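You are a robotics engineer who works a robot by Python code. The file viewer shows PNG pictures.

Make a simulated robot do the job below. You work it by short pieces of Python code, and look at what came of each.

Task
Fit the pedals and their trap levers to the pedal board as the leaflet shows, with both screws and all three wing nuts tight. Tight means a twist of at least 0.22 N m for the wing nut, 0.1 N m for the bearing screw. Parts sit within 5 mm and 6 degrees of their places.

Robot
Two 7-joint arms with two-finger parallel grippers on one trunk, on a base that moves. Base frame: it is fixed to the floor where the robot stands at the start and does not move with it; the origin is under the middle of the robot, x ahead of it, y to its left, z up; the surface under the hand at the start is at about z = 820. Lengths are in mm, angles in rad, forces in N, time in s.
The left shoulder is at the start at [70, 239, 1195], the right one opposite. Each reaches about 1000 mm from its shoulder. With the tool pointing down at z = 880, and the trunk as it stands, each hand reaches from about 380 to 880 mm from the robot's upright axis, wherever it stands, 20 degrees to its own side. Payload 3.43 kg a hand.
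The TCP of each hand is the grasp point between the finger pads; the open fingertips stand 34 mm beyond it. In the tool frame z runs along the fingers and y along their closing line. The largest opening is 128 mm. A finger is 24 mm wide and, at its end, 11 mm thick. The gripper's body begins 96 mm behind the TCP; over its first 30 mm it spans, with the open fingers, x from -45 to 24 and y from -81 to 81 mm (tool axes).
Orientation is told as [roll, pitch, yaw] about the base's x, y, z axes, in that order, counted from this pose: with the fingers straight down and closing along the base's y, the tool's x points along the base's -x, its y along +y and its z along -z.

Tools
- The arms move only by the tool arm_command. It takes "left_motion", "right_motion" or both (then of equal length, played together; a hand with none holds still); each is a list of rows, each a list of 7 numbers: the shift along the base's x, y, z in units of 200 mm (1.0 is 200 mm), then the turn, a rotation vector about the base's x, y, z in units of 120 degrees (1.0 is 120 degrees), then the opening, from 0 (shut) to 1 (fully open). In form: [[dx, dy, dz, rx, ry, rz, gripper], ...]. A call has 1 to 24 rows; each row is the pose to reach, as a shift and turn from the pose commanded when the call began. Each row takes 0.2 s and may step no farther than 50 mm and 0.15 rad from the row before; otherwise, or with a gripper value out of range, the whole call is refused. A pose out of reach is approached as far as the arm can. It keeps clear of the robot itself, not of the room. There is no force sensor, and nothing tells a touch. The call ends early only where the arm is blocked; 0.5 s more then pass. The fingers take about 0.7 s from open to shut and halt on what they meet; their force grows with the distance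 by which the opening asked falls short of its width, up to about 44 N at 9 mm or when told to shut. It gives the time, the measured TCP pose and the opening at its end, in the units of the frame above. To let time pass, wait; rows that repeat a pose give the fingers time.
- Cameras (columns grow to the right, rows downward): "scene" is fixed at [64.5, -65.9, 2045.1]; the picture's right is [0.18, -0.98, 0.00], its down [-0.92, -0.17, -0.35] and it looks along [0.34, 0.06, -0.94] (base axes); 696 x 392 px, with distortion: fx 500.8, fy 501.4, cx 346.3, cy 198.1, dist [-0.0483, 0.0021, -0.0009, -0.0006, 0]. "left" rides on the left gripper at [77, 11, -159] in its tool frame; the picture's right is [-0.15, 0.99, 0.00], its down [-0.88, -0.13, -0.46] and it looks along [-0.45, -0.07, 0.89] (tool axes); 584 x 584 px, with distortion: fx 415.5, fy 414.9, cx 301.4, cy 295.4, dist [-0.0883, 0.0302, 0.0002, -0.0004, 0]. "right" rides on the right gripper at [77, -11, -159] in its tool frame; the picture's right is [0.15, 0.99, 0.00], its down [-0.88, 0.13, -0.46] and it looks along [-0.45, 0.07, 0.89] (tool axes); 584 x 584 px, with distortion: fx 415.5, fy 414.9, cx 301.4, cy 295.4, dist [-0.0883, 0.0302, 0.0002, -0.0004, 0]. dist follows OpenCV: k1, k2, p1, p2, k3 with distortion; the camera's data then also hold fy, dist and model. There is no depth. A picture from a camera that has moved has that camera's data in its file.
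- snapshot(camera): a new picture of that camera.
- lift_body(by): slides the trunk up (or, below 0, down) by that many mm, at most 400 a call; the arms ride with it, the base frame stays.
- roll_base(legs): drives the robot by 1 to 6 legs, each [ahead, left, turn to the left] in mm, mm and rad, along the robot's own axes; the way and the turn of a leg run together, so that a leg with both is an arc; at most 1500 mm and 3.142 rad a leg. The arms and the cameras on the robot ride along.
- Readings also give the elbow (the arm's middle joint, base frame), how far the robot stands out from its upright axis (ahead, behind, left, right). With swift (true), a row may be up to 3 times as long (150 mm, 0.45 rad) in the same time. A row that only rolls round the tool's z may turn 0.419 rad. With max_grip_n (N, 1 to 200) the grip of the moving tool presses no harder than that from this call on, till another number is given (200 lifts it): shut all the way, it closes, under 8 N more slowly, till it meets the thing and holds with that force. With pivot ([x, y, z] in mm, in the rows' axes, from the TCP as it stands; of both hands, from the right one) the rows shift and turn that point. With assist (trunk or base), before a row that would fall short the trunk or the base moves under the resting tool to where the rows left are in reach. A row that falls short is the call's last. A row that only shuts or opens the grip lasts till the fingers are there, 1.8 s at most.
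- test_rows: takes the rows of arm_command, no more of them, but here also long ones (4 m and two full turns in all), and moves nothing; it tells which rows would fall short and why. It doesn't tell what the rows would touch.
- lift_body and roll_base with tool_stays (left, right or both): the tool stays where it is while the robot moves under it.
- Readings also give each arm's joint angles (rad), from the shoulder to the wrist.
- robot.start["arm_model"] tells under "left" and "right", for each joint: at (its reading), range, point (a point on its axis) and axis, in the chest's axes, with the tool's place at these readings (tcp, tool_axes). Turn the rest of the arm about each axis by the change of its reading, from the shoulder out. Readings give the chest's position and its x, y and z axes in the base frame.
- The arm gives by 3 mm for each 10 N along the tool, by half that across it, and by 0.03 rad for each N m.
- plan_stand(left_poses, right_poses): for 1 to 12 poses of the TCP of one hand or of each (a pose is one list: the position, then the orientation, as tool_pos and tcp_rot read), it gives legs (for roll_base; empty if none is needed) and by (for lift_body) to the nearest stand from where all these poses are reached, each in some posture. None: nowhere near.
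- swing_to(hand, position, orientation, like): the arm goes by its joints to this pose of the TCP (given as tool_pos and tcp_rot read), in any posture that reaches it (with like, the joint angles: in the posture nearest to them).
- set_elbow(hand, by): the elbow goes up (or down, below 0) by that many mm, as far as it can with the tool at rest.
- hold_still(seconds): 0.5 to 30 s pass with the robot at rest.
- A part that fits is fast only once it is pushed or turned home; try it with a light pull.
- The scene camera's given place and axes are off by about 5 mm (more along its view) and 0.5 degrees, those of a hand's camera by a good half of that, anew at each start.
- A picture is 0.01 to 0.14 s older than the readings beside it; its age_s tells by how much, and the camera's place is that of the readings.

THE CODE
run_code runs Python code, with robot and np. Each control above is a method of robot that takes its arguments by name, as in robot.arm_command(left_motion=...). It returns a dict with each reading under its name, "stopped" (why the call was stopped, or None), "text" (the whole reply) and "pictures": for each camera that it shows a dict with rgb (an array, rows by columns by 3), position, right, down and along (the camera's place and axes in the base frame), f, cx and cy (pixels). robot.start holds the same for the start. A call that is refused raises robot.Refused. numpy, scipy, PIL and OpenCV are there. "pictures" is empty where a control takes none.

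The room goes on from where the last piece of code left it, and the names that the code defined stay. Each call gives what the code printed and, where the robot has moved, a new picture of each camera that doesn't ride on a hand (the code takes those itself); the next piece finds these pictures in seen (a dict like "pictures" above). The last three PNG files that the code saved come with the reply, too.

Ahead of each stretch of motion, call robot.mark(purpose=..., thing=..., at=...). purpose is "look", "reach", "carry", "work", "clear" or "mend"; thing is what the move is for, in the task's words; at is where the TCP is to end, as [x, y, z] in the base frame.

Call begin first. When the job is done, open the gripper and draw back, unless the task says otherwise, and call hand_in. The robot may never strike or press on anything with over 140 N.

Request:
begin()

```text
The code runs in /workdir/runs/start0.
time: 0.0
left_tool_pos: [567.2, 251.9, 1143.7]
left_tcp_rot: [0.0, 0.001, 0.0]
left_grip_width: 128.0
left_joint angles: [1.648, 0.752, -1.15, 1.819, -1.389, 2.011, -2.021]
left_elbow: [401.9, 511.1, 1231.9]
right_tool_pos: [489.5, -182.7, 1121.9]
right_tcp_rot: [0.0, 0.003, 0.0]
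right_grip_width: 128.1
right_joint angles: [1.728, 0.714, -1.274, 2.084, -1.265, 1.854, -1.71]
right_elbow: [405.1, -497.1, 1258.0]
trunk travel left (down, up): [-675.0, 265.0]
robot x, y, heading: [-2.3, -1.2, 0.001]
stands out: [621.0, 299.0, 594.0, 574.0]
chest position: [4.5, 0.6, 1194.0]
chest axes: [[1.0, 0.0, -0.0042], [0.0, 1.0, -0.0002], [0.0042, 0.0002, 1.0]]
at 0 s; pictures: scene
```

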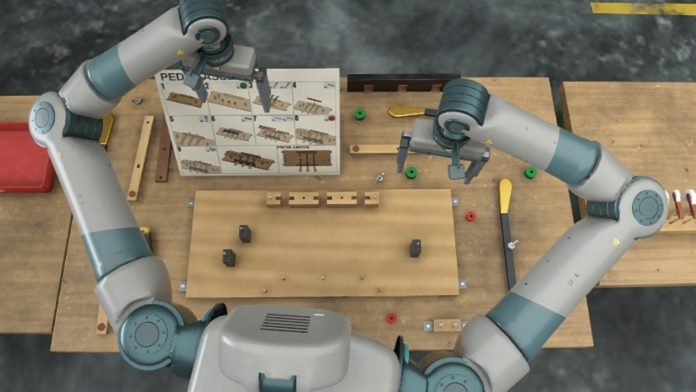

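```python
import cv2, pickle, json
from PIL import Image
print(robot.start.keys())
print(robot.start['text'])
print(robot.start['arm_model'])
P={}
for c in ['scene','left','right']:
    r=robot.snapshot(camera=c)
    p=r['pictures'][c]; P[c]=p
    print(c,{k:v for k,v in p.items() if k!='rgb'})
    im=Image.fromarray(p['rgb']); im=im.resize((im.width*2,im.height*2),Image.LANCZOS); im.save(f'{c}0.png')
print(r['text'])
```

```text
dict_keys(['stopped', 'text', 'time', 'left_tool_pos', 'left_tcp_rot', 'left_grip_width', 'left_joint angles', 'left_elbow', 'right_tool_pos', 'right_tcp_rot', 'right_grip_width', 'right_joint angles', 'right_elbow', 'trunk travel left (down, up)', 'robot x, y, heading', 'stands out', 'chest position', 'chest axes', 'pictures', 'arm_model'])
time: 0.0
left_tool_pos: [567.2, 251.9, 1143.7]
left_tcp_rot: [0.0, 0.001, 0.0]
left_grip_width: 128.0
left_joint angles: [1.648, 0.752, -1.15, 1.819, -1.389, 2.011, -2.021]
left_elbow: [401.9, 511.1, 1231.9]
right_tool_pos: [489.5, -182.7, 1121.9]
right_tcp_rot: [0.0, 0.003, 0.0]
right_grip_width: 128.1
right_joint angles: [1.728, 0.714, -1.274, 2.084, -1.265, 1.854, -1.71]
right_elbow: [405.1, -497.1, 1258.0]
trunk travel left (down, up): [-675.0, 265.0]
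robot x, y, heading: [-2.3, -1.2, 0.001]
stands out: [621.0, 299.0, 594.0, 574.0]
chest position: [4.5, 0.6, 1194.0]
chest axes: [[1.0, 0.0, -0.0042], [0.0, 1.0, -0.0002], [0.0042, 0.0002, 1.0]]
{'left': {'at': [1.64777, 0.75154, -1.15035, 1.81863, -1.38911, 2.01079, -2.02179], 'range': [[-1.15192, 2.96706], [-0.40143, 2.56563], [-2.56563, 2.56563], [0.03491, 2.51327], [-2.86234, 2.86234], [-2.00713, 2.00713], [-3.00197, 3.00197]], 'point': [[65.0, 163.1, 0.7], [65.0, 239.2, 0.7], [158.6, 327.0, 8.3], [396.2, 510.0, 41.0], [466.1, 438.5, 92.7], [555.8, 252.2, 190.8], [556.1, 252.2, 135.8]], 'axis': [[0.0, -1.0, -0.0002], [-0.081, -0.0002, 0.9967], [-0.7282, -0.6828, -0.0593], [0.3517, -0.298, -0.8874], [-0.3916, 0.8142, -0.4286], [0.8998, 0.4362, 0.0064], [-0.0071, -0.0001, 1.0]], 'slides': [False, False, False, False, False, False, False], 'tcp': [557.4, 252.2, -45.2], 'tool_axes': [[-1.0, -0.0003, -0.0071], [-0.0003, 1.0, 0.0001], [0.0071, 0.0001, -1.0]]}, 'right': {'at': [1.72718, 0.71419, -1.27392, 2.0841, -1.26484, 1.85319, -1.71042], 'range': [[-1.15192, 2.96706], [-0.40143, 2.56563], [-2.56563, 2.56563], [0.03491, 2.51327], [-2.86234, 2.86234], [-2.00713, 2.00713], [-3.00197, 3.00197]], 'point': [[65.0, -163.5, 0.6], [65.0, -239.6, 0.6], [160.9, -323.8, 16.1], [403.2, -496.7, 65.0], [447.8, -401.3, 104.7], [477.9, -183.6, 168.8], [478.3, -183.6, 113.8]], 'axis': [[0.0, -1.0, -0.0002], [0.1598, 0.0002, -0.9872], [0.7459, -0.6551, 0.1206], [-0.342, -0.2212, 0.9133], [0.1317, 0.951, 0.2797], [-0.9902, 0.1392, -0.0072], [0.0073, 0.0001, -1.0]], 'slides': [False, False, False, False, False, False, False], 'tcp': [479.6, -183.6, -67.2], 'tool_axes': [[-1.0, 0.0001, -0.0073], [0.0001, 1.0, 0.0001], [0.0073, 0.0001, -1.0]]}}
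scene {'position': array([  64.5,  -65.9, 2045.1]), 'right': array([ 0.1767, -0.9843,  0.    ]), 'down': array([-0.9229, -0.1657, -0.3477]), 'along': array([ 0.3422,  0.0614, -0.9376]), 'f': 500.8, 'cx': 346.3, 'cy': 198.1, 'fy': 501.4, 'dist': array([-0.0483,  0.0021, -0.0009, -0.0006,  0.    ]), 'model': 'radial', 'age_s': 0.04}
left {'position': array([ 489.6,  263.9, 1302.3]), 'right': array([ 1.466e-01,  9.892e-01, -7.000e-04]), 'down': array([ 0.8813, -0.1303,  0.4542]), 'along': array([ 0.4492, -0.0672, -0.8909]), 'f': 415.5, 'cx': 301.4, 'cy': 295.4, 'fy': 414.9, 'dist': array([-0.0883,  0.0302,  0.0002, -0.0004,  0.    ]), 'model': 'radial', 'age_s': 0.031}
right {'position': array([ 411.7, -195.3, 1280.4]), 'right': array([-0.1471,  0.9891,  0.0013]), 'down': array([0.8807, 0.1305, 0.4554]), 'along': array([ 0.4503,  0.0682, -0.8903]), 'f': 415.5, 'cx': 301.4, 'cy': 295.4, 'fy': 414.9, 'dist': array([-0.0883,  0.0302,  0.0002, -0.0004,  0.    ]), 'model': 'radial', 'age_s': 0.029}
taken
at 0 s; pictures: scene0.png, left0.png, right0.png
```

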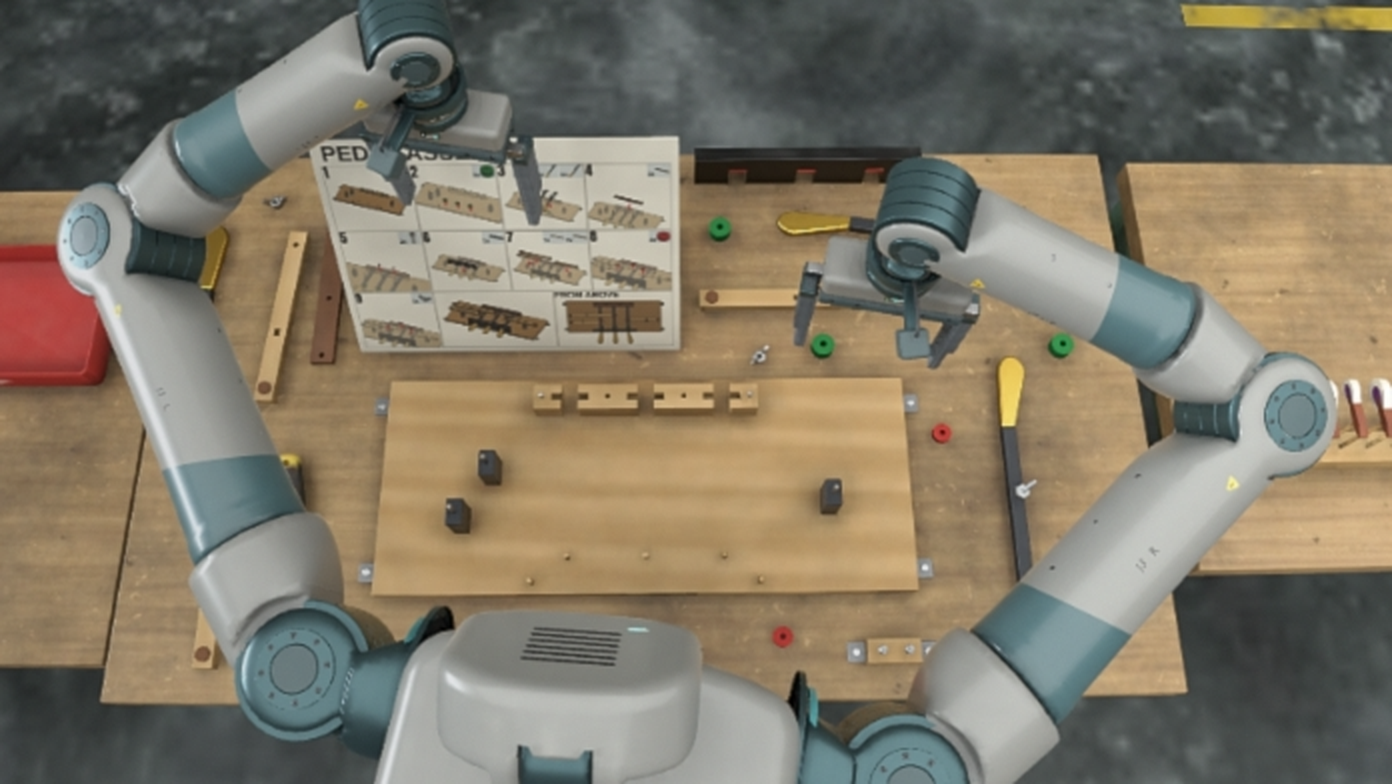

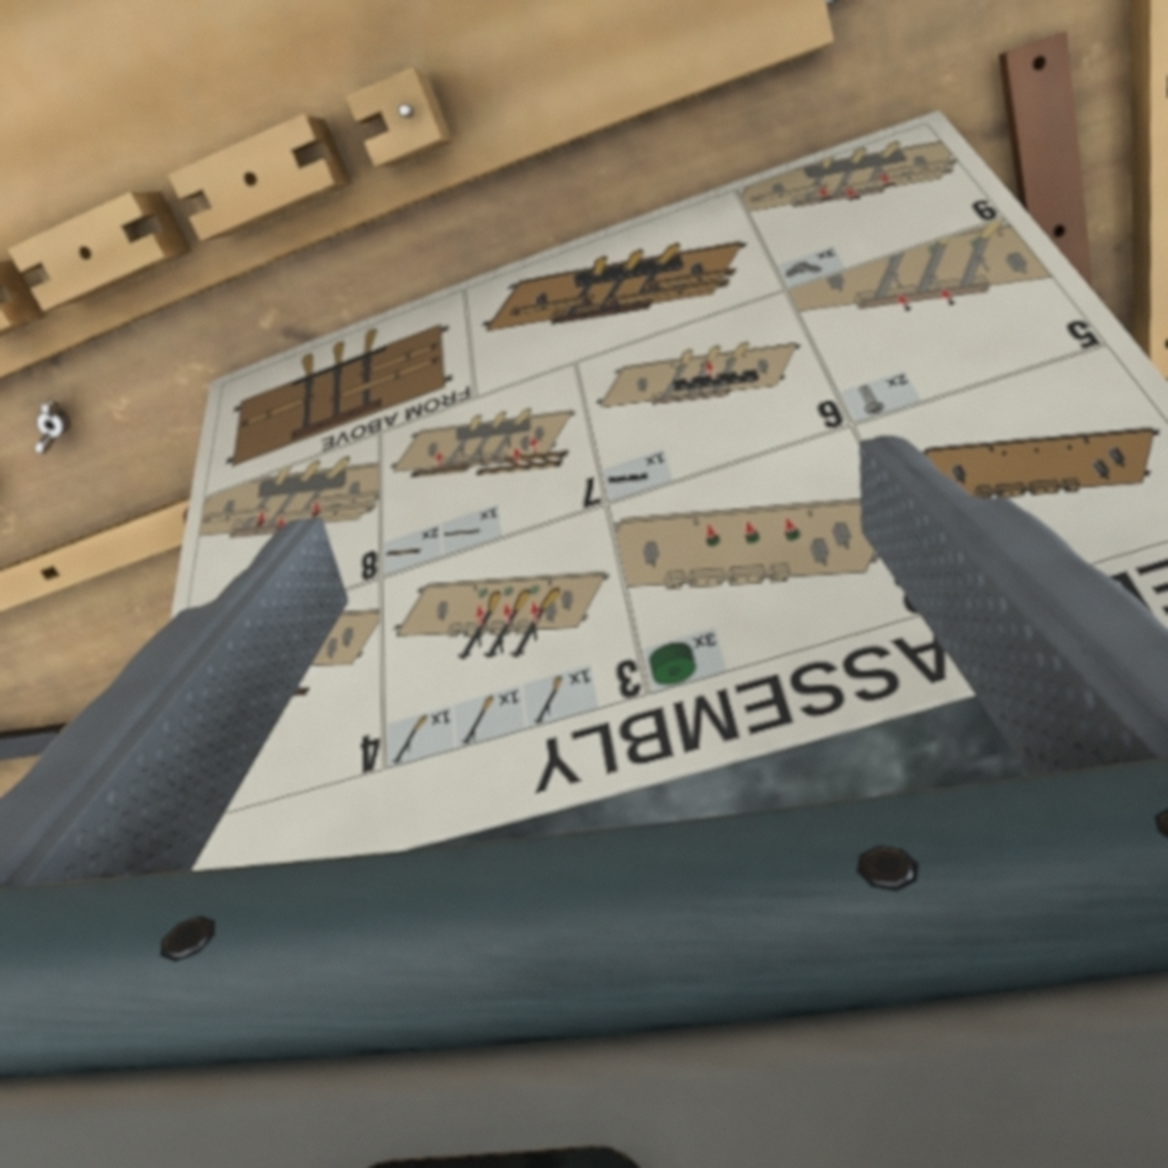

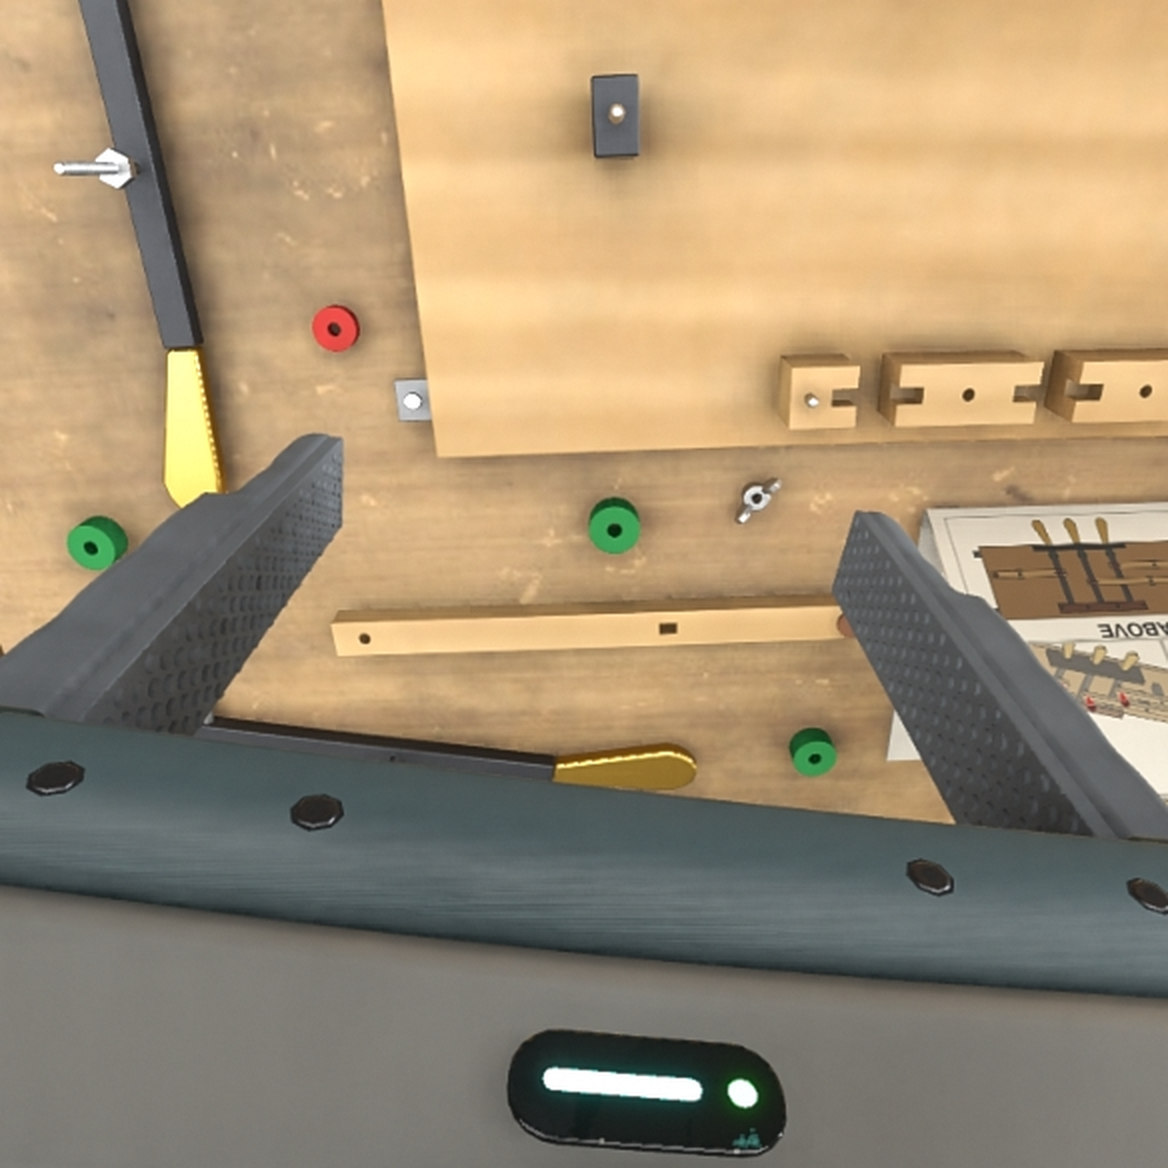

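```python
from scipy.spatial.transform import Rotation as Rot
from scipy.optimize import least_squares
np.set_printoptions(precision=2,suppress=True,linewidth=160)
def K_(p): return np.array([[p['f'],0,p['cx']],[0,p.get('fy',p['f']),p['cy']],[0,0,1.]])
def Rc(p): return np.array([p['right'],p['down'],p['along']])
def proj(p,X):
    X=np.atleast_2d(np.array(X,float)); Y=(X-p['position'])@Rc(p).T
    uv,_=cv2.projectPoints(Y.reshape(-1,1,3),np.zeros(3),np.zeros(3),K_(p),np.array(p['dist'],float))
    return uv.reshape(-1,2)
def ray(p,uv):
    uv=np.array(uv,float).reshape(-1,1,2)
    n=cv2.undistortPointsIter(uv,K_(p),np.array(p['dist'],float),None,None,(3,50,1e-9)).reshape(-1,2)
    d=np.c_[n,np.ones(len(n))]@Rc(p)
    return d/np.linalg.norm(d,axis=1)[:,None]
def hit(p,uv,z):
    d=ray(p,uv); t=(z-p['position'][2])/d[:,2]
    r=p['position']+d*t[:,None]
    return r[0] if len(r)==1 else r
def tri(obs):
    A=np.zeros((3,3));b=np.zeros(3);L=[]
    for p,uv in obs:
        d=ray(p,uv)[0];M=np.eye(3)-np.outer(d,d);A+=M;b+=M@p['position'];L.append((M,p['position']))
    X=np.linalg.solve(A,b)
    return X,[round(float(np.linalg.norm(M@(X-o))),2) for M,o in L]
def crop(p,box,s,name,rot=False,grid=0):
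    x0,y0,x1,y1=box
    im=p['rgb'][y0:y1,x0:x1]
    im=cv2.resize(im,None,fx=s,fy=s,interpolation=cv2.INTER_CUBIC)
    if grid:
        for x in range((x0//grid+1)*grid,x1,grid):
            X=int((x-x0+.5)*s);cv2.line(im,(X,0),(X,8),(255,0,255),1);cv2.putText(im,str(x),(X-12,20),0,.4,(255,0,255),1)
        for y in range((y0//grid+1)*grid,y1,grid):
            Y=int((y-y0+.5)*s);cv2.line(im,(0,Y),(8,Y),(255,0,255),1);cv2.putText(im,str(y),(10,Y+4),0,.4,(255,0,255),1)
    if rot: im=im[::-1,::-1]
    Image.fromarray(np.ascontiguousarray(im)).save(name)
crop(P['left'],(80,40,584,420),3,'a.png',rot=True)
crop(P['scene'],(150,60,350,185),7,'b.png')
crop(P['scene'],(40,40,640,360),2.6,'c.png')
```

```text
at 0 s; pictures: a.png, b.png, c.png
```

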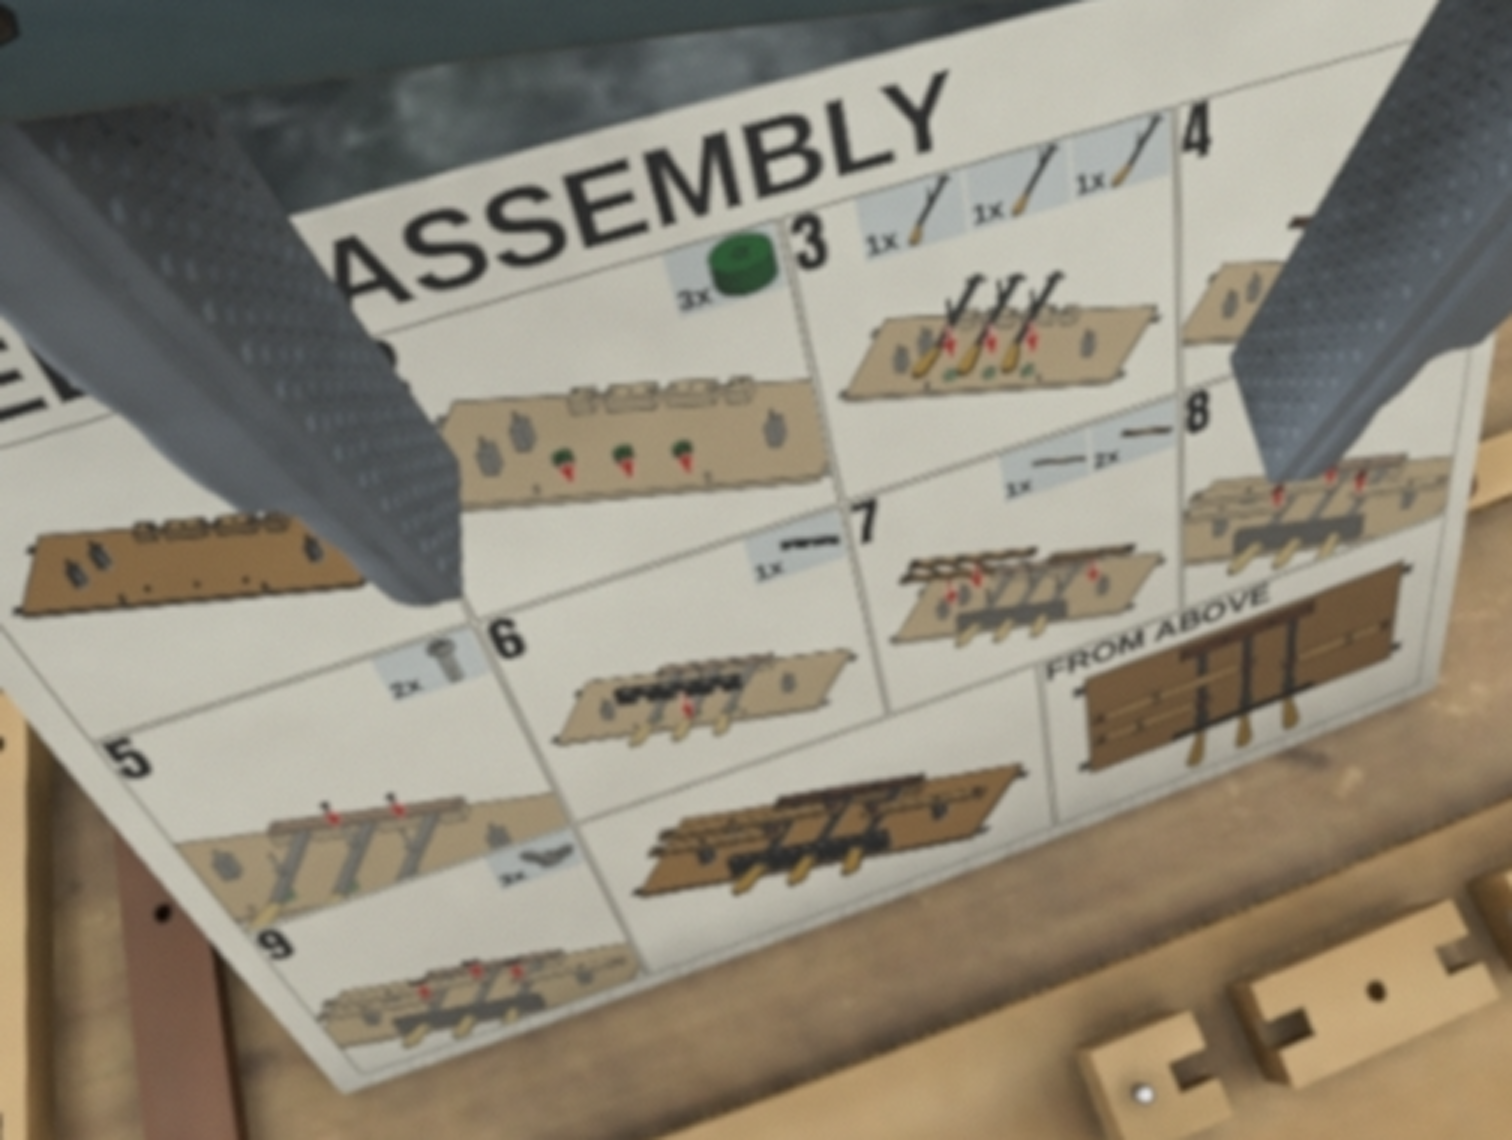

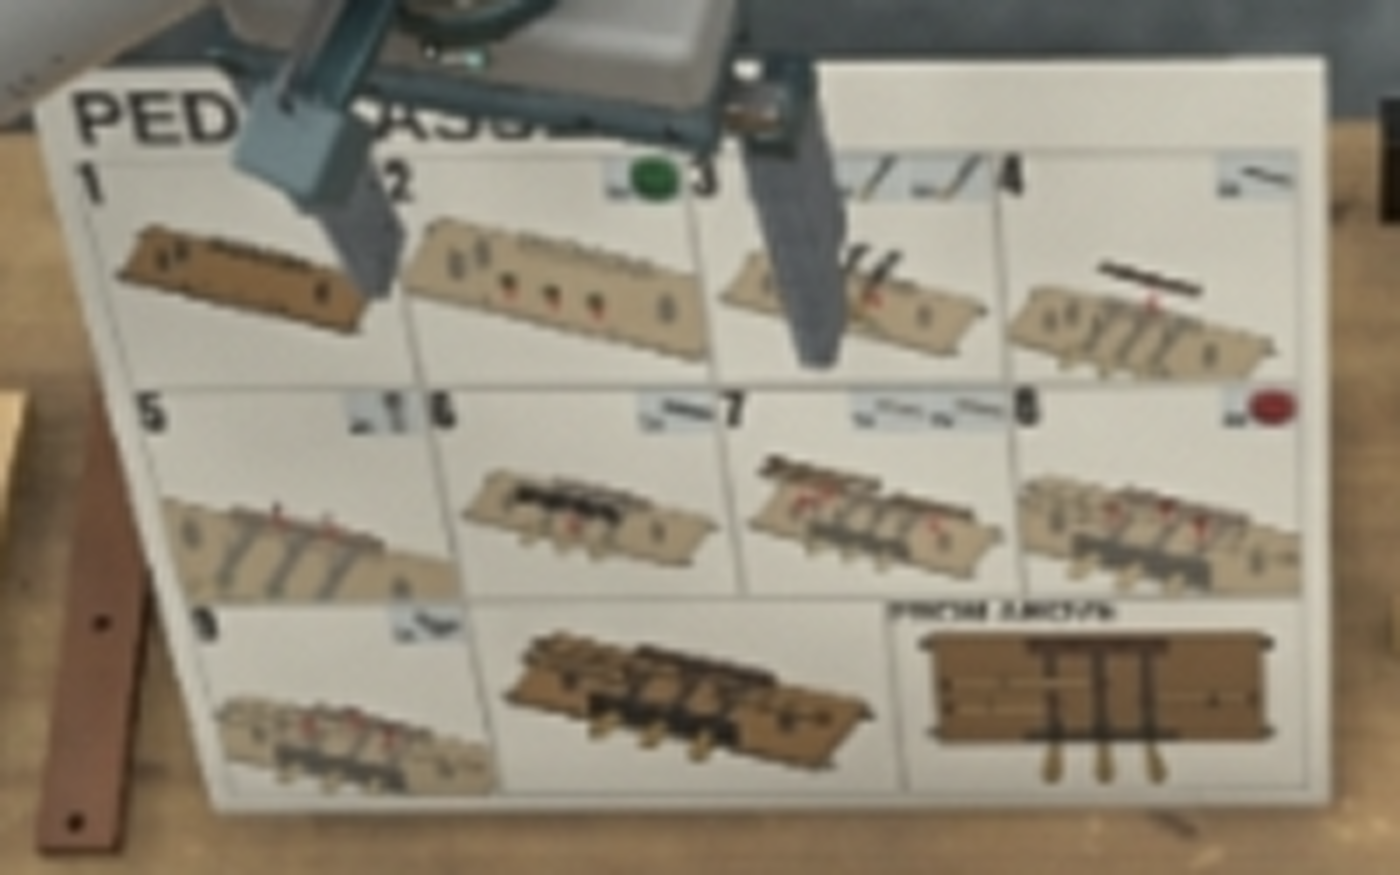

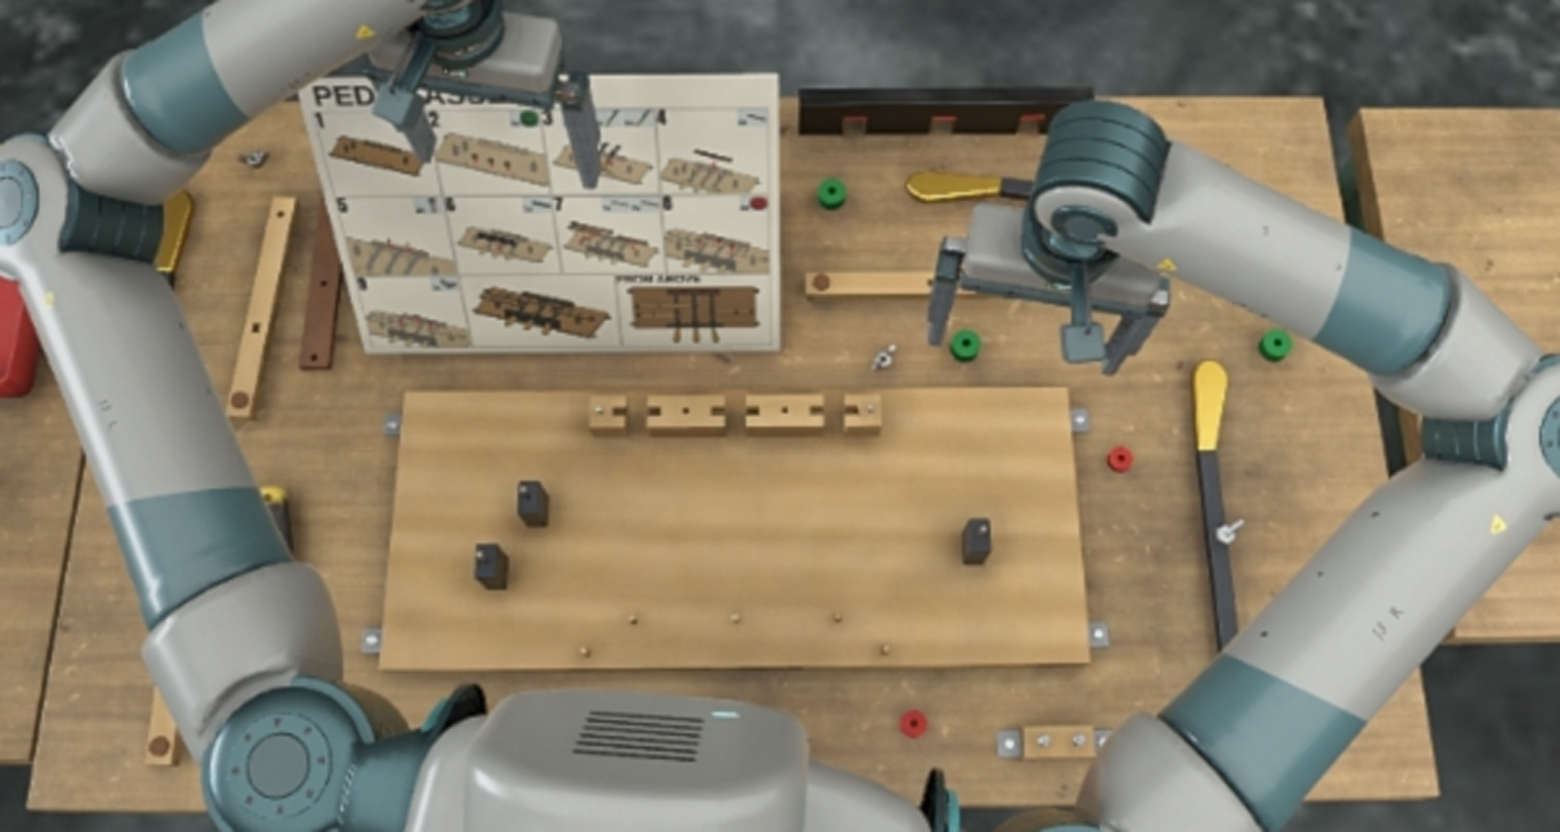

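```python
import time
S=P['scene'];L=P['left'];R=P['right']
def s2(u,v): return ((u+.5)/2-.5,(v+.5)/2-.5)
pairs={'red':((941,433),(335,328)),'green1':((822,345),(614,529)),'green2':((1061,345),(91,548)),'green3':((719,228),(814,758)),
'nut':((759,355),(757,498)),'clampscrew':((911,403),(412,401)),'boardcorner':((901,379),(436,457)),'postpin':((836,486),(617,112)),
'blockpin':((750,395),(811,401)),'hole':((684,395),(968,394)),'hole2':((607,396),(1145,391)),'rodtip':((1035,482),(58,169))}
for k,(a,b) in pairs.items():
    print(k,tri([(S,s2(*a)),(R,s2(*b))]))
print('hole2',tri([(L,s2(250,179)),(R,s2(1145,391))]),tri([(L,s2(85,252)),(R,s2(968,394))]),tri([(L,s2(50,424)),(R,s2(757,498))]))
for k,uv in {'bFL':(391,381),'bFR':(901,379),'bNL':(372,594),'bNR':(918,589),'tabNL':(101,700),'tabNR':(1186,690),'tabFR':(1098,155),'red2':(783,635),'screw1':(882,648),'screw2':(909,648),'lever':(203,653),'lever2':(264,387),'nut2':(275,202),'sd':(290,461)}.items():
    print(k,hit(S,s2(*uv),820))
```

```text
red (array([ 482.37, -292.9 ,  926.04]), [4.79, 4.79])
green1 (array([ 654.03, -149.75,  713.29]), [7.45, 7.45])
green2 (array([ 625.79, -432.96,  898.05]), [6.09, 6.09])
green3 (array([791.7 ,  27.13, 769.73]), [1.32, 1.32])
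nut (array([595.63, -63.75, 772.35]), [9.26, 9.26])
clampscrew (array([ 501.31, -251.34,  955.45]), [6.58, 6.58])
boardcorner (array([ 502.2 , -229.03, 1017.14]), [8.05, 8.05])
postpin (array([ 391.31, -183.8 ,  925.89]), [9.56, 9.56])
blockpin (array([512.05, -62.66, 838.6 ]), [8.57, 8.57])
hole (array([494.91,  20.75, 841.45]), [9.38, 9.38])
hole2 (array([476.12, 118.03, 842.57]), [8.79, 8.79])
rodtip (array([ 434.88, -398.87,  941.16]), [1.07, 1.07])
hole2 (array([463.97,  95.37, 867.49]), [0.94, 0.94]) (array([481.14,   2.09, 869.31]), [0.54, 0.54]) (array([566.93, -82.1 , 830.84]), [0.72, 0.72])
bFL [462.89 409.89 820.  ]
bFR [ 584.36 -250.67  820.  ]
bNL [188.92 355.48 820.  ]
bNR [ 313.47 -300.88  820.  ]
tabNL [  5.65 642.7  820.  ]
tabNR [ 247.76 -631.96  820.  ]
tabFR [ 982.51 -497.77  820.  ]
red2 [ 230.1  -146.14  820.  ]
screw1 [ 235.48 -265.55  820.  ]
screw2 [ 241.05 -297.61  820.  ]
lever [ 82.11 538.44 820.  ]
lever2 [424.74 574.2  820.  ]
nut2 [696.38 650.58 820.  ]
sd [333.44 508.02 820.  ]
at 0 s; pictures: none, as the robot has not moved
```

```python
AM=robot.start['arm_model']
R0=np.diag([-1.,1,-1])
def rpy2R(rpy): return Rot.from_euler('xyz',rpy).as_matrix()@R0
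def R2rpy(Rm): return Rot.from_matrix(Rm@R0).as_euler('xyz')
def fk(h,q,full=False):
    m=AM[h];T=np.eye(4);pts=[]
    for i in range(7):
        a=np.array(m['axis'][i]);a/=np.linalg.norm(a);p=np.array(m['point'][i])
        pts.append(T[:3,:3]@p+T[:3,3])
        Ri=Rot.from_rotvec(a*(q[i]-m['at'][i])).as_matrix();Ti=np.eye(4);Ti[:3,:3]=Ri;Ti[:3,3]=p-Ri@p;T=T@Ti
    pos=T[:3,:3]@np.array(m['tcp'])+T[:3,3];Rm=T[:3,:3]@np.array(m['tool_axes']).T
    return (pos,Rm,pts) if full else (pos,Rm)
m=AM['right'];pp=np.array(m['point']);print(np.linalg.norm(pp[3]-pp[1]),np.linalg.norm(pp[5]-pp[3]),np.linalg.norm(pp[5]-m['tcp']))
for name,(h,pos) in {'peg_r':('right',(290,-40,860)),'peg_l':('right',(260,150,860)),'g3':('right',(770,-20,860)),'g2':('right',(640,-470,860)),'screw':('right',(235,-265,880)),'rail':('right',(850,-110,880)),'nut2':('left',(696,650,860)),'lev':('left',(200,560,860))}.items():
    r=robot.plan_stand(**{h+'_poses':[list(pos)+[0,0,0.18]]});print(name,r['text'])
r=robot.plan_stand(right_poses=[[290,-40,860,0,0,.18],[260,150,860,0,0,.18],[770,-20,860,0,0,.18],[640,-470,860,0,0,.18]]);print(r['text'])
r=robot.test_rows(right_motion=[[(290-489)/200,(-40+182)/200,(860-1122)/200,0,0,0,1]]);print(r['text'])
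r=robot.test_rows(right_motion=[[(770-489)/200,(-20+182)/200,(860-1122)/200,0,0,0,1]]);print(r['text'])
```

```text
429.6824525158085 338.2102009106171 236.0061228019307
peg_r legs: []
by: 0.0
peg_l legs: []
by: 0.0
g3 legs: [[75.0, 0.0, 0.0], [0.0, 0.0, 0.262]]
by: 0.0
g2 legs: []
by: -100.0
screw legs: []
by: 200.0
rail legs: [[150.0, -75.0, 0.0], [0.0, 0.0, 0.262]]
by: 0.0
nut2 legs: [[75.0, 150.0, 0.0]]
by: 0.0
lev legs: []
by: 0.0
legs: [[75.0, 0.0, 0.0], [0.0, 0.0, 0.524]]
by: 200.0
every row is in reach
every row is in reach
at 0 s; pictures: scene
```

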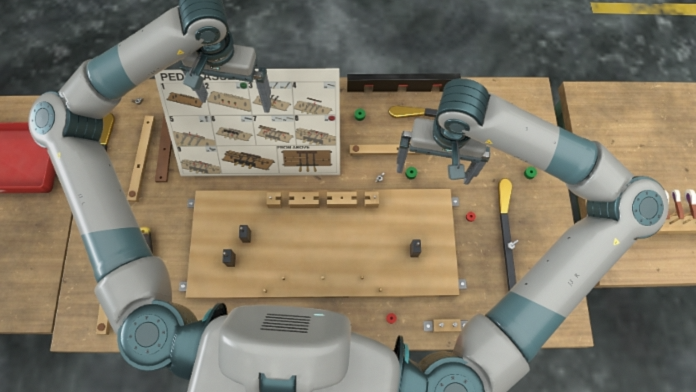

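```python
st=robot.start
def row(h,pos,Rm,g,p0=None,Rb=None):
    p0=np.array(st[h+'_tool_pos']) if p0 is None else p0
    Rb=rpy2R(st[h+'_tcp_rot']) if Rb is None else Rb
    return list((np.array(pos)-p0)/200)+list(Rot.from_matrix(Rm@Rb.T).as_rotvec()/(2*np.pi/3))+[g]
t0=time.time()
for h,ys in [('right',range(300,-601,-100)),('left',range(800,-201,-100))]:
    print(h,list(ys))
    for x in range(900,149,-75):
        s=''
        for y in ys:
            r=robot.test_rows(**{h+'_motion':[row(h,(x,y,860),rpy2R([0,0,.18]),1)]})
            s+=' o ' if 'every row' in r['text'] else ' . '
        print(x,s)
print(time.time()-t0); print(r)
```

```text
right [300, 200, 100, 0, -100, -200, -300, -400, -500, -600]
900  .  .  .  .  .  .  .  .  .  . 
825  .  .  .  .  o  o  .  .  .  . 
750  .  .  o  o  o  o  o  o  .  . 
675  .  o  o  o  o  o  o  o  .  . 
600  .  .  o  o  o  o  o  o  o  . 
525  .  .  o  o  o  o  o  o  o  . 
450  o  o  o  o  o  o  o  o  o  o 
375  .  o  o  o  o  o  o  o  o  o 
300  .  o  o  o  .  .  .  .  o  o 
225  .  .  .  .  .  .  .  .  .  o 
150  .  .  .  .  .  .  .  .  .  . 
left [800, 700, 600, 500, 400, 300, 200, 100, 0, -100, -200]
900  .  .  .  .  .  .  .  .  .  .  . 
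825  .  .  .  .  .  o  o  .  .  .  . 
750  .  .  .  o  o  o  o  o  o  o  . 
675  .  .  o  o  o  o  o  o  o  o  o 
600  .  .  o  o  o  o  o  o  o  o  o 
525  .  o  o  o  o  o  o  o  o  .  . 
450  .  o  o  o  o  o  o  o  o  .  . 
375  .  o  o  o  o  o  o  o  o  o  o 
300  .  o  o  o  .  .  .  .  o  o  o 
225  .  .  o  .  .  .  .  .  .  .  o 
150  .  .  o  .  .  .  .  .  .  .  . 
97.38757848739624
{'stopped': None, 'text': "left hand would fall short: row 1 (row 1: the arm would meet the robot's body; short by 157.0 mm and 0.035 rad; the last pose is in reach with the trunk moved by -500.0 mm; with assist the robot looks for a place from which the rows are in reach)", 'left hand would fall short': "row 1 (row 1: the arm would meet the robot's body; short by 157.0 mm and 0.035 rad; the last pose is in reach with the trunk moved by -500.0 mm; with assist the robot looks for a place from which the rows are in reach)", 'pictures': {}}
at 0 s; pictures: scene
```

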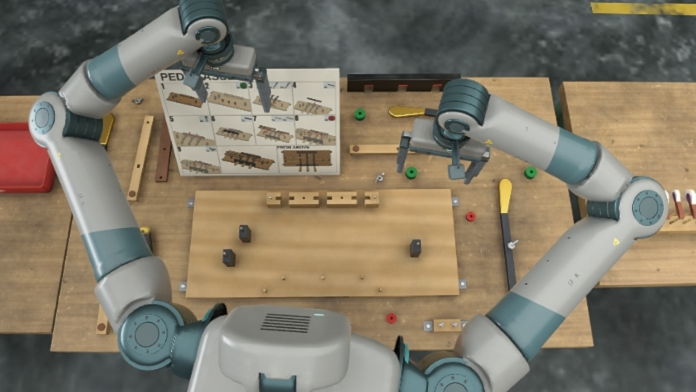

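```python
def corr(p,d):
    q=dict(p);Rm=Rot.from_rotvec(d[3:6]).as_matrix();q['position']=p['position']+d[:3]
    for k in('right','down','along'): q[k]=Rm@p[k]
    return q
zs={'red':828,'green1':834,'green2':834,'green3':834,'nut':831,'clampscrew':826,'boardcorner':836,'blockpin':878,'hole':868,'hole2':868}
XW=[hit(R,s2(*pairs[k][1]),z) for k,z in zs.items()];UV=[s2(*pairs[k][0]) for k in zs]
XW+=[hit(L,s2(1039,62),828),hit(L,s2(1059,230),828),hit(L,s2(405,111),878),hit(L,s2(832,40),836)]
UV+=[s2(322,354),s2(329,297),s2(541,395),s2(391,381)]
XW=np.array(XW);UV=np.array(UV)
f=lambda d:np.r_[((proj(corr(S,d),XW)-UV)/0.7).ravel(),d[:3]/6,d[3:]/.009]
sol=least_squares(f,np.zeros(6));dS=sol.x;print(dS[:3],dS[3:]*57.3,(proj(corr(S,dS),XW)-UV).T)
Sc=corr(S,dS)
for k,x in zip(zs,XW): print(k,x)
print('leaf BR',tri([(Sc,s2(680,349)),(R,s2(928,508)),(L,s2(212,381))]))
print('leaf BL',tri([(Sc,s2(360,351)),(L,s2(937,111))]))
for z in (900,950,1000,1050): print(z,hit(Sc,s2(679,137),z),hit(Sc,s2(310,146),z))
for k,(uv,z) in {'peg1':((567,555),843),'peg2':((646,554),843),'peg3':((725,554),843),'fp1':((530,579),843),'fp2':((761,578),843),'bFL':((391,381),836),'bFR':((901,379),836),'bNL':((372,594),836),'bNR':((918,589),836),'tabNL':((101,700),820),'tabNR':((1186,690),820),'red2':((783,635),828),'screw1':((882,648),860),'screw2':((909,648),860),'lever':((203,653),835),'lever2':((264,387),835),'nut2':((275,202),830),'sd':((290,461),835),'rail':((808,180),820),'pedtip':((778,222),835)}.items():
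    print(k,hit(Sc,s2(*uv),z))
crop(R,(400,230,584,420),6,'a.png',grid=20)
```

```text
[ -1.09 -11.77   2.37] [-0.4   0.48  0.12] [[-0.73  0.49 -0.1   1.31  0.51 -0.96 -0.48  0.67  0.35  1.39 -0.9  -0.81 -0.39 -0.04]
 [-0.03 -0.02  0.04  0.23  0.83 -0.14 -0.21 -0.82  0.29 -0.17  0.43  0.1  -0.56  0.19]]
red [ 505.09 -325.56  828.  ]
green1 [ 596.27 -160.95  834.  ]
green2 [ 653.67 -472.    834.  ]
green3 [742.56  -0.65 834.  ]
nut [566.12 -82.07 831.  ]
clampscrew [ 539.73 -282.77  826.  ]
boardcorner [ 566.81 -265.92  836.  ]
blockpin [496.21 -78.97 878.  ]
hole [481.9    2.64 868.  ]
hole2 [464.83  94.86 868.  ]
leaf BR (array([559.87,  22.81, 824.83]), [0.79, 1.09, 0.74])
leaf BL (array([481.06, 438.81, 824.72]), [0.62, 0.62])
900 [832.77  75.14 900.  ] [730.42 562.2  900.  ]
950 [799.25  68.48 950.  ] [701.36 534.32 950.  ]
1000 [ 765.73   61.82 1000.  ] [ 672.29  506.44 1000.  ]
1050 [ 732.2    55.16 1050.  ] [ 643.23  478.56 1050.  ]
peg1 [263.32 107.24 843.  ]
peg2 [281.85  13.39 843.  ]
peg3 [299.06 -80.76 843.  ]
fp1 [226.83 144.64 843.  ]
fp2 [ 278.13 -128.31  843.  ]
bFL [444.06 382.71 836.  ]
bFR [ 566.44 -267.28  836.  ]
bNL [174.97 329.5  836.  ]
bNR [ 299.84 -317.89  836.  ]
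tabNL [ -7.21 621.08 820.  ]
tabNR [ 238.3  -654.17  820.  ]
red2 [ 218.06 -165.66  828.  ]
screw1 [ 219.57 -279.14  860.  ]
screw2 [ 225.06 -310.23  860.  ]
lever [ 69.29 509.92 835.  ]
lever2 [406.24 544.33 835.  ]
nut2 [674.4  621.32 830.  ]
sd [316.83 479.59 835.  ]
rail [ 849.57 -107.09  820.  ]
pedtip [766.15 -75.33 835.  ]
at 0 s; pictures: a.png
```

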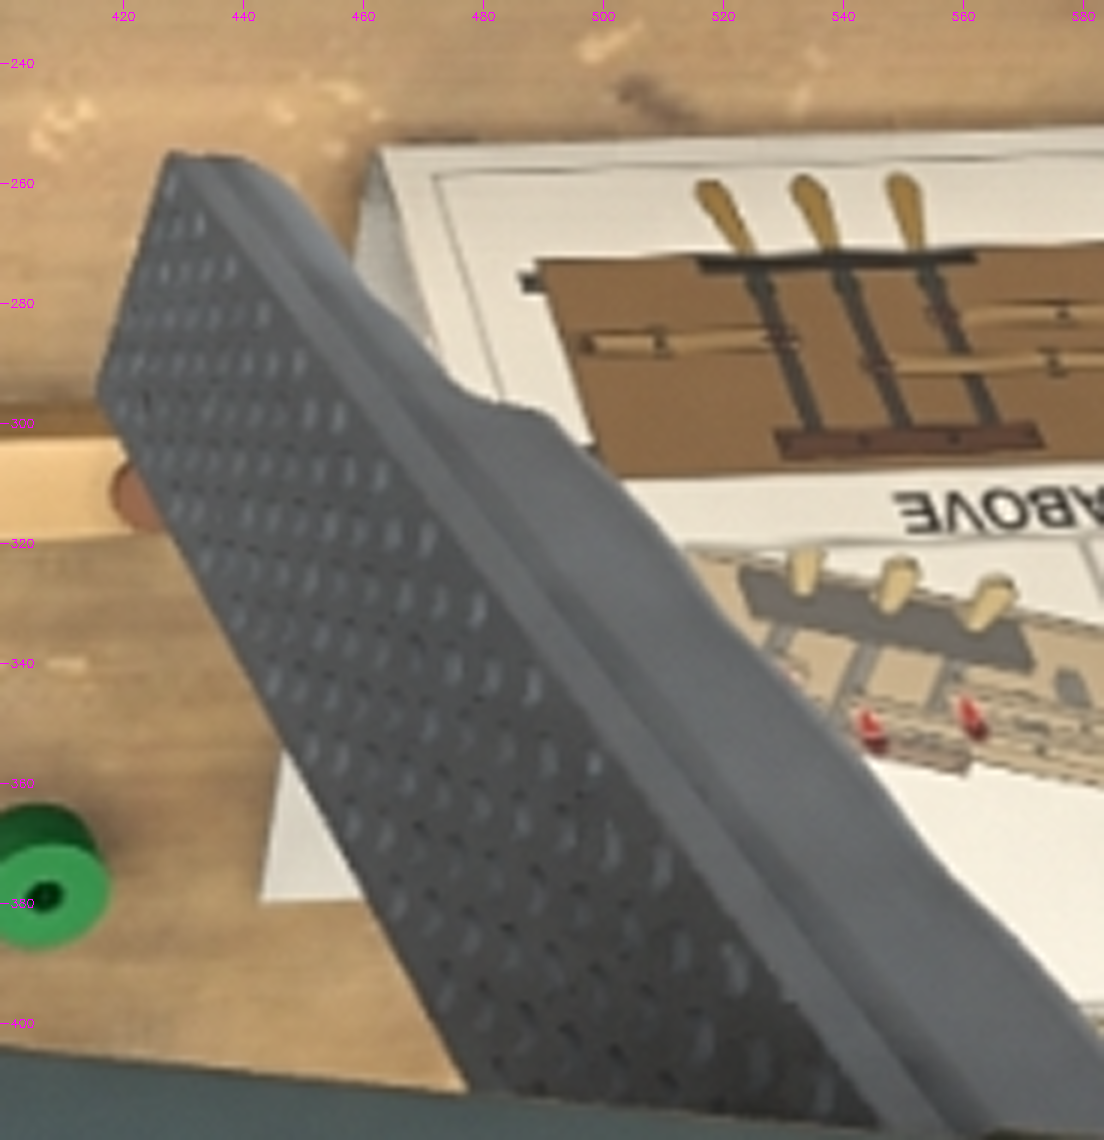

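```python
lib=r'''
import numpy as np, cv2, pickle
TH=0.1876
def B(u,v,z=0.): return np.array([u*np.cos(TH)-v*np.sin(TH),u*np.sin(TH)+v*np.cos(TH),z])
def iB(p):
    p=np.array(p,float); return np.stack([p[...,0]*np.cos(TH)+p[...,1]*np.sin(TH),-p[...,0]*np.sin(TH)+p[...,1]*np.cos(TH),p[...,2]],-1)
def ori(yaw,lean=0.,roll=0.):
    # yaw (deg) from the board's axes; lean (deg) about the closing line, >0 puts the camera over the fingertips
    return Rot.from_euler('z',TH+np.radians(yaw)).as_matrix()@R0@Rot.from_euler('y',np.radians(lean)).as_matrix()@Rot.from_euler('x',np.radians(roll)).as_matrix()
def tipto(tip,Rm): return np.array(tip,float)-34*Rm[:,2]
def upd(r):
    for k,v in r.items():
        if k not in('pictures','text','arm_model'): ST[k]=v
def meas(h): return np.array(ST[h+'_tool_pos'],float),rpy2R(ST[h+'_tcp_rot'])
def sync(h):
    p,Rm=meas(h);CMD[h][0]=p;CMD[h][1]=Rm
def show(h):
    p,Rm=meas(h)
    print(h,'tcp',p,'tipB',iB(p+34*Rm[:,2]),'err',p-CMD[h][0],np.degrees(Rot.from_matrix(Rm@CMD[h][1].T).as_rotvec()),'w',ST[h+'_grip_width'],'q',np.array(ST[h+'_joint angles']),'elb',ST[h+'_elbow'],'t',ST['time'])
def dense(start,wps,blend):
    W=[start]+[list(w) for w in wps];Pp=[];Q=[];G=[]
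    for i in range(1,len(W)):
        if W[i][1] is None: W[i][1]=W[i-1][1]
        if W[i][2] is None: W[i][2]=W[i-1][2]
        a,b=W[i-1],W[i];rv=Rot.from_matrix(b[1]@a[1].T).as_rotvec()
        n=max(2,int(max(np.linalg.norm(np.array(b[0])-a[0]),np.linalg.norm(rv)*330)*2))
        t=np.arange(0 if i==1 else 1,n+1)/n
        Pp.append(np.array(a[0])+t[:,None]*(np.array(b[0])-a[0]));Q.append((Rot.from_rotvec(t[:,None]*rv)*Rot.from_matrix(a[1])).as_quat());G.append(a[2]+t*(b[2]-a[2]))
    Pp=np.vstack(Pp);Q=np.vstack(Q);G=np.concatenate(G)
    for i in range(1,len(Q)):
        if Q[i]@Q[i-1]<0:Q[i]*=-1
    if len(wps)>1 and blend>0:
        X=np.c_[Pp,Q];n=len(X);C=np.vstack([np.zeros(7),np.cumsum(X,0)]);Y=X.copy()
        for i in range(n):
            k=int(min(blend*2,i,n-1-i));Y[i]=(C[i+k+1]-C[i-k])/(2*k+1)
        Pp=Y[:,:3];Q=Y[:,3:]/np.linalg.norm(Y[:,3:],axis=1)[:,None]
    return Pp,Q,G
def plan(h,wps,v=44,blend=30,acc=16,vend=None,n=None):
    Pp,Q,G=dense(list(CMD[h]),wps,blend);Rs=Rot.from_quat(Q)
    ds=np.maximum(np.linalg.norm(np.diff(Pp,axis=0),axis=1),(Rs[1:]*Rs[:-1].inv()).magnitude()*330)+1e-6
    s=np.r_[0,np.cumsum(ds)];Ltot=s[-1];N=1
    def prof(N):
        i=np.arange(N);return np.minimum(v,np.minimum(acc*(i+1),(vend or acc*.7)+acc*(N-1-i)))
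    while prof(N).sum()<Ltot:N+=1
    if n: N=max(N,n)
    ss=np.cumsum(prof(N));ss=ss/ss[-1]*Ltot;out=[]
    for x in ss:
        q=np.array([np.interp(x,s,Q[:,k]) for k in range(4)])
        out.append([np.array([np.interp(x,s,Pp[:,k]) for k in range(3)]),Rot.from_quat(q).as_matrix(),float(np.clip(np.interp(x,s,G),0,128))])
    return out
def rows_(h,seq): return [[float(a) for a in row(h,p,Rm,g/128,CMD[h][0],CMD[h][1])] for p,Rm,g in seq]
def test(seqs):
    a={}
    for h,s in seqs.items():
        k=int(np.ceil(len(s)/24));a[h+'_motion']=rows_(h,s[::-1][::k][::-1])
    return robot.test_rows(**a)['text']
def play(seqs,check=True,**kw):
    N=max(len(s) for s in seqs.values());seqs={h:s+[s[-1]]*(N-len(s)) for h,s in seqs.items()}
    if check:
        t=test(seqs)
        if 'every row' not in t: raise RuntimeError(t)
    for i in range(0,N,24):
        r=robot.arm_command(**{h+'_motion':rows_(h,s[i:i+24]) for h,s in seqs.items()},**kw);upd(r)
        for h,s in seqs.items(): CMD[h]=list(s[min(i+24,N)-1])
        if r['stopped'] or 'short' in r['text']:
            print(r['text']);raise RuntimeError('stopped: %s'%r['stopped'])
    return r
def go(h,wps,check=True,kw={},quiet=False,**k):
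    r=play({h:plan(h,wps,**k)},check,**kw)
    if not quiet: show(h)
    return r
def go2(wl,wr,check=True,kw={},**k):
    n=max(len(plan('left',wl,**k)),len(plan('right',wr,**k)))
    r=play({'left':plan('left',wl,n=n,**k),'right':plan('right',wr,n=n,**k)},check,**kw);show('left');show('right');return r
def grip(h,w,force=None):
    kw={} if force is None else {'max_grip_n':force}
    r=play({h:[[CMD[h][0],CMD[h][1],w]]},False,**kw);show(h);return r
def mark(purpose,thing,at): robot.mark(purpose=purpose,thing=thing,at=[round(float(a),1) for a in at])
def recal(p):
    h=p['h'];tp,tR=p['tp'],p['tR'];c,Rm=HE[h]
    p['position']=tp+tR@c;M=Rm@tR.T;p['right'],p['down'],p['along']=M;return p
def snap(h,name=None):
    p=dict(robot.snapshot(camera=h)['pictures'][h])
    if h=='scene': return corr(p,dS)
    p['h']=h;p['tp'],p['tR']=meas(h);p['w']=ST[h+'_grip_width'];p['nom']=(p['position'].copy(),Rc(p).copy());p['t']=ST['time'];p['q']=ST[h+'_joint angles']
    recal(p);p['id']=len(IM);IM.append(p)
    if name: crop(p,(0,0,584,470),2,name,grid=50)
    return p
'''
open('lib.py','w').write(lib);exec(lib)
ST={};upd(robot.start);CMD={h:[*meas(h),128.] for h in('left','right')};IM=[];HE={}
for h,p in(('left',L),('right',R)):
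    tp,tR=meas(h);HE[h]=(tR.T@(p['position']-tp),Rc(p)@tR);print(h,HE[h][0],np.round(HE[h][1],4).tolist())
    p['h']=h;p['tp'],p['tR']=tp,tR;p['w']=128;p['nom']=(p['position'].copy(),Rc(p).copy());p['t']=0;p['id']=len(IM);IM.append(p)
    pts=[tp+tR@np.array([x,y,34]) for y in(-64,64) for x in(-12,12)]
    print(proj(p,pts))
print(ori(-90,25)@[0,0,1],iB(ori(-90,25)@[0,0,1]),iB(ori(-90,25)@[1,0,0]))
print(iB(hit(R,(443,379),822)),iB(hit(R,(463,254),824)))
im=[]
for p,bx in((R,(130,200,200,290)),(R,(400,235,470,325)),(L,(125,245,195,335)),(L,(410,200,480,290))):
    crop(p,bx,6,'t.png',grid=10);im.append(np.array(Image.open('t.png')))
Image.fromarray(np.hstack(im)).save('a.png')
```

```text
left [  77.76   12.   -158.52] [[-0.1466, 0.9892, 0.0006], [-0.8808, -0.1303, -0.4551], [-0.4501, -0.0672, 0.8905]]
[[183.61 297.98]
 [170.7  255.95]
 [429.27 265.16]
 [428.62 219.68]]
right [  78.28  -12.6  -158.27] [[0.1471, 0.9891, -0.0009], [-0.8793, 0.1305, -0.458], [-0.453, 0.0682, 0.8889]]
[[174.23 265.01]
 [174.89 219.54]
 [419.83 297.9 ]
 [432.81 255.97]]
[-0.08  0.42 -0.91] [-0.    0.42 -0.91] [-0.    0.91  0.42]
[742.34 -84.02 822.  ] [553.76 -82.89 824.  ]
at 0 s; pictures: t.png, a.png
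```

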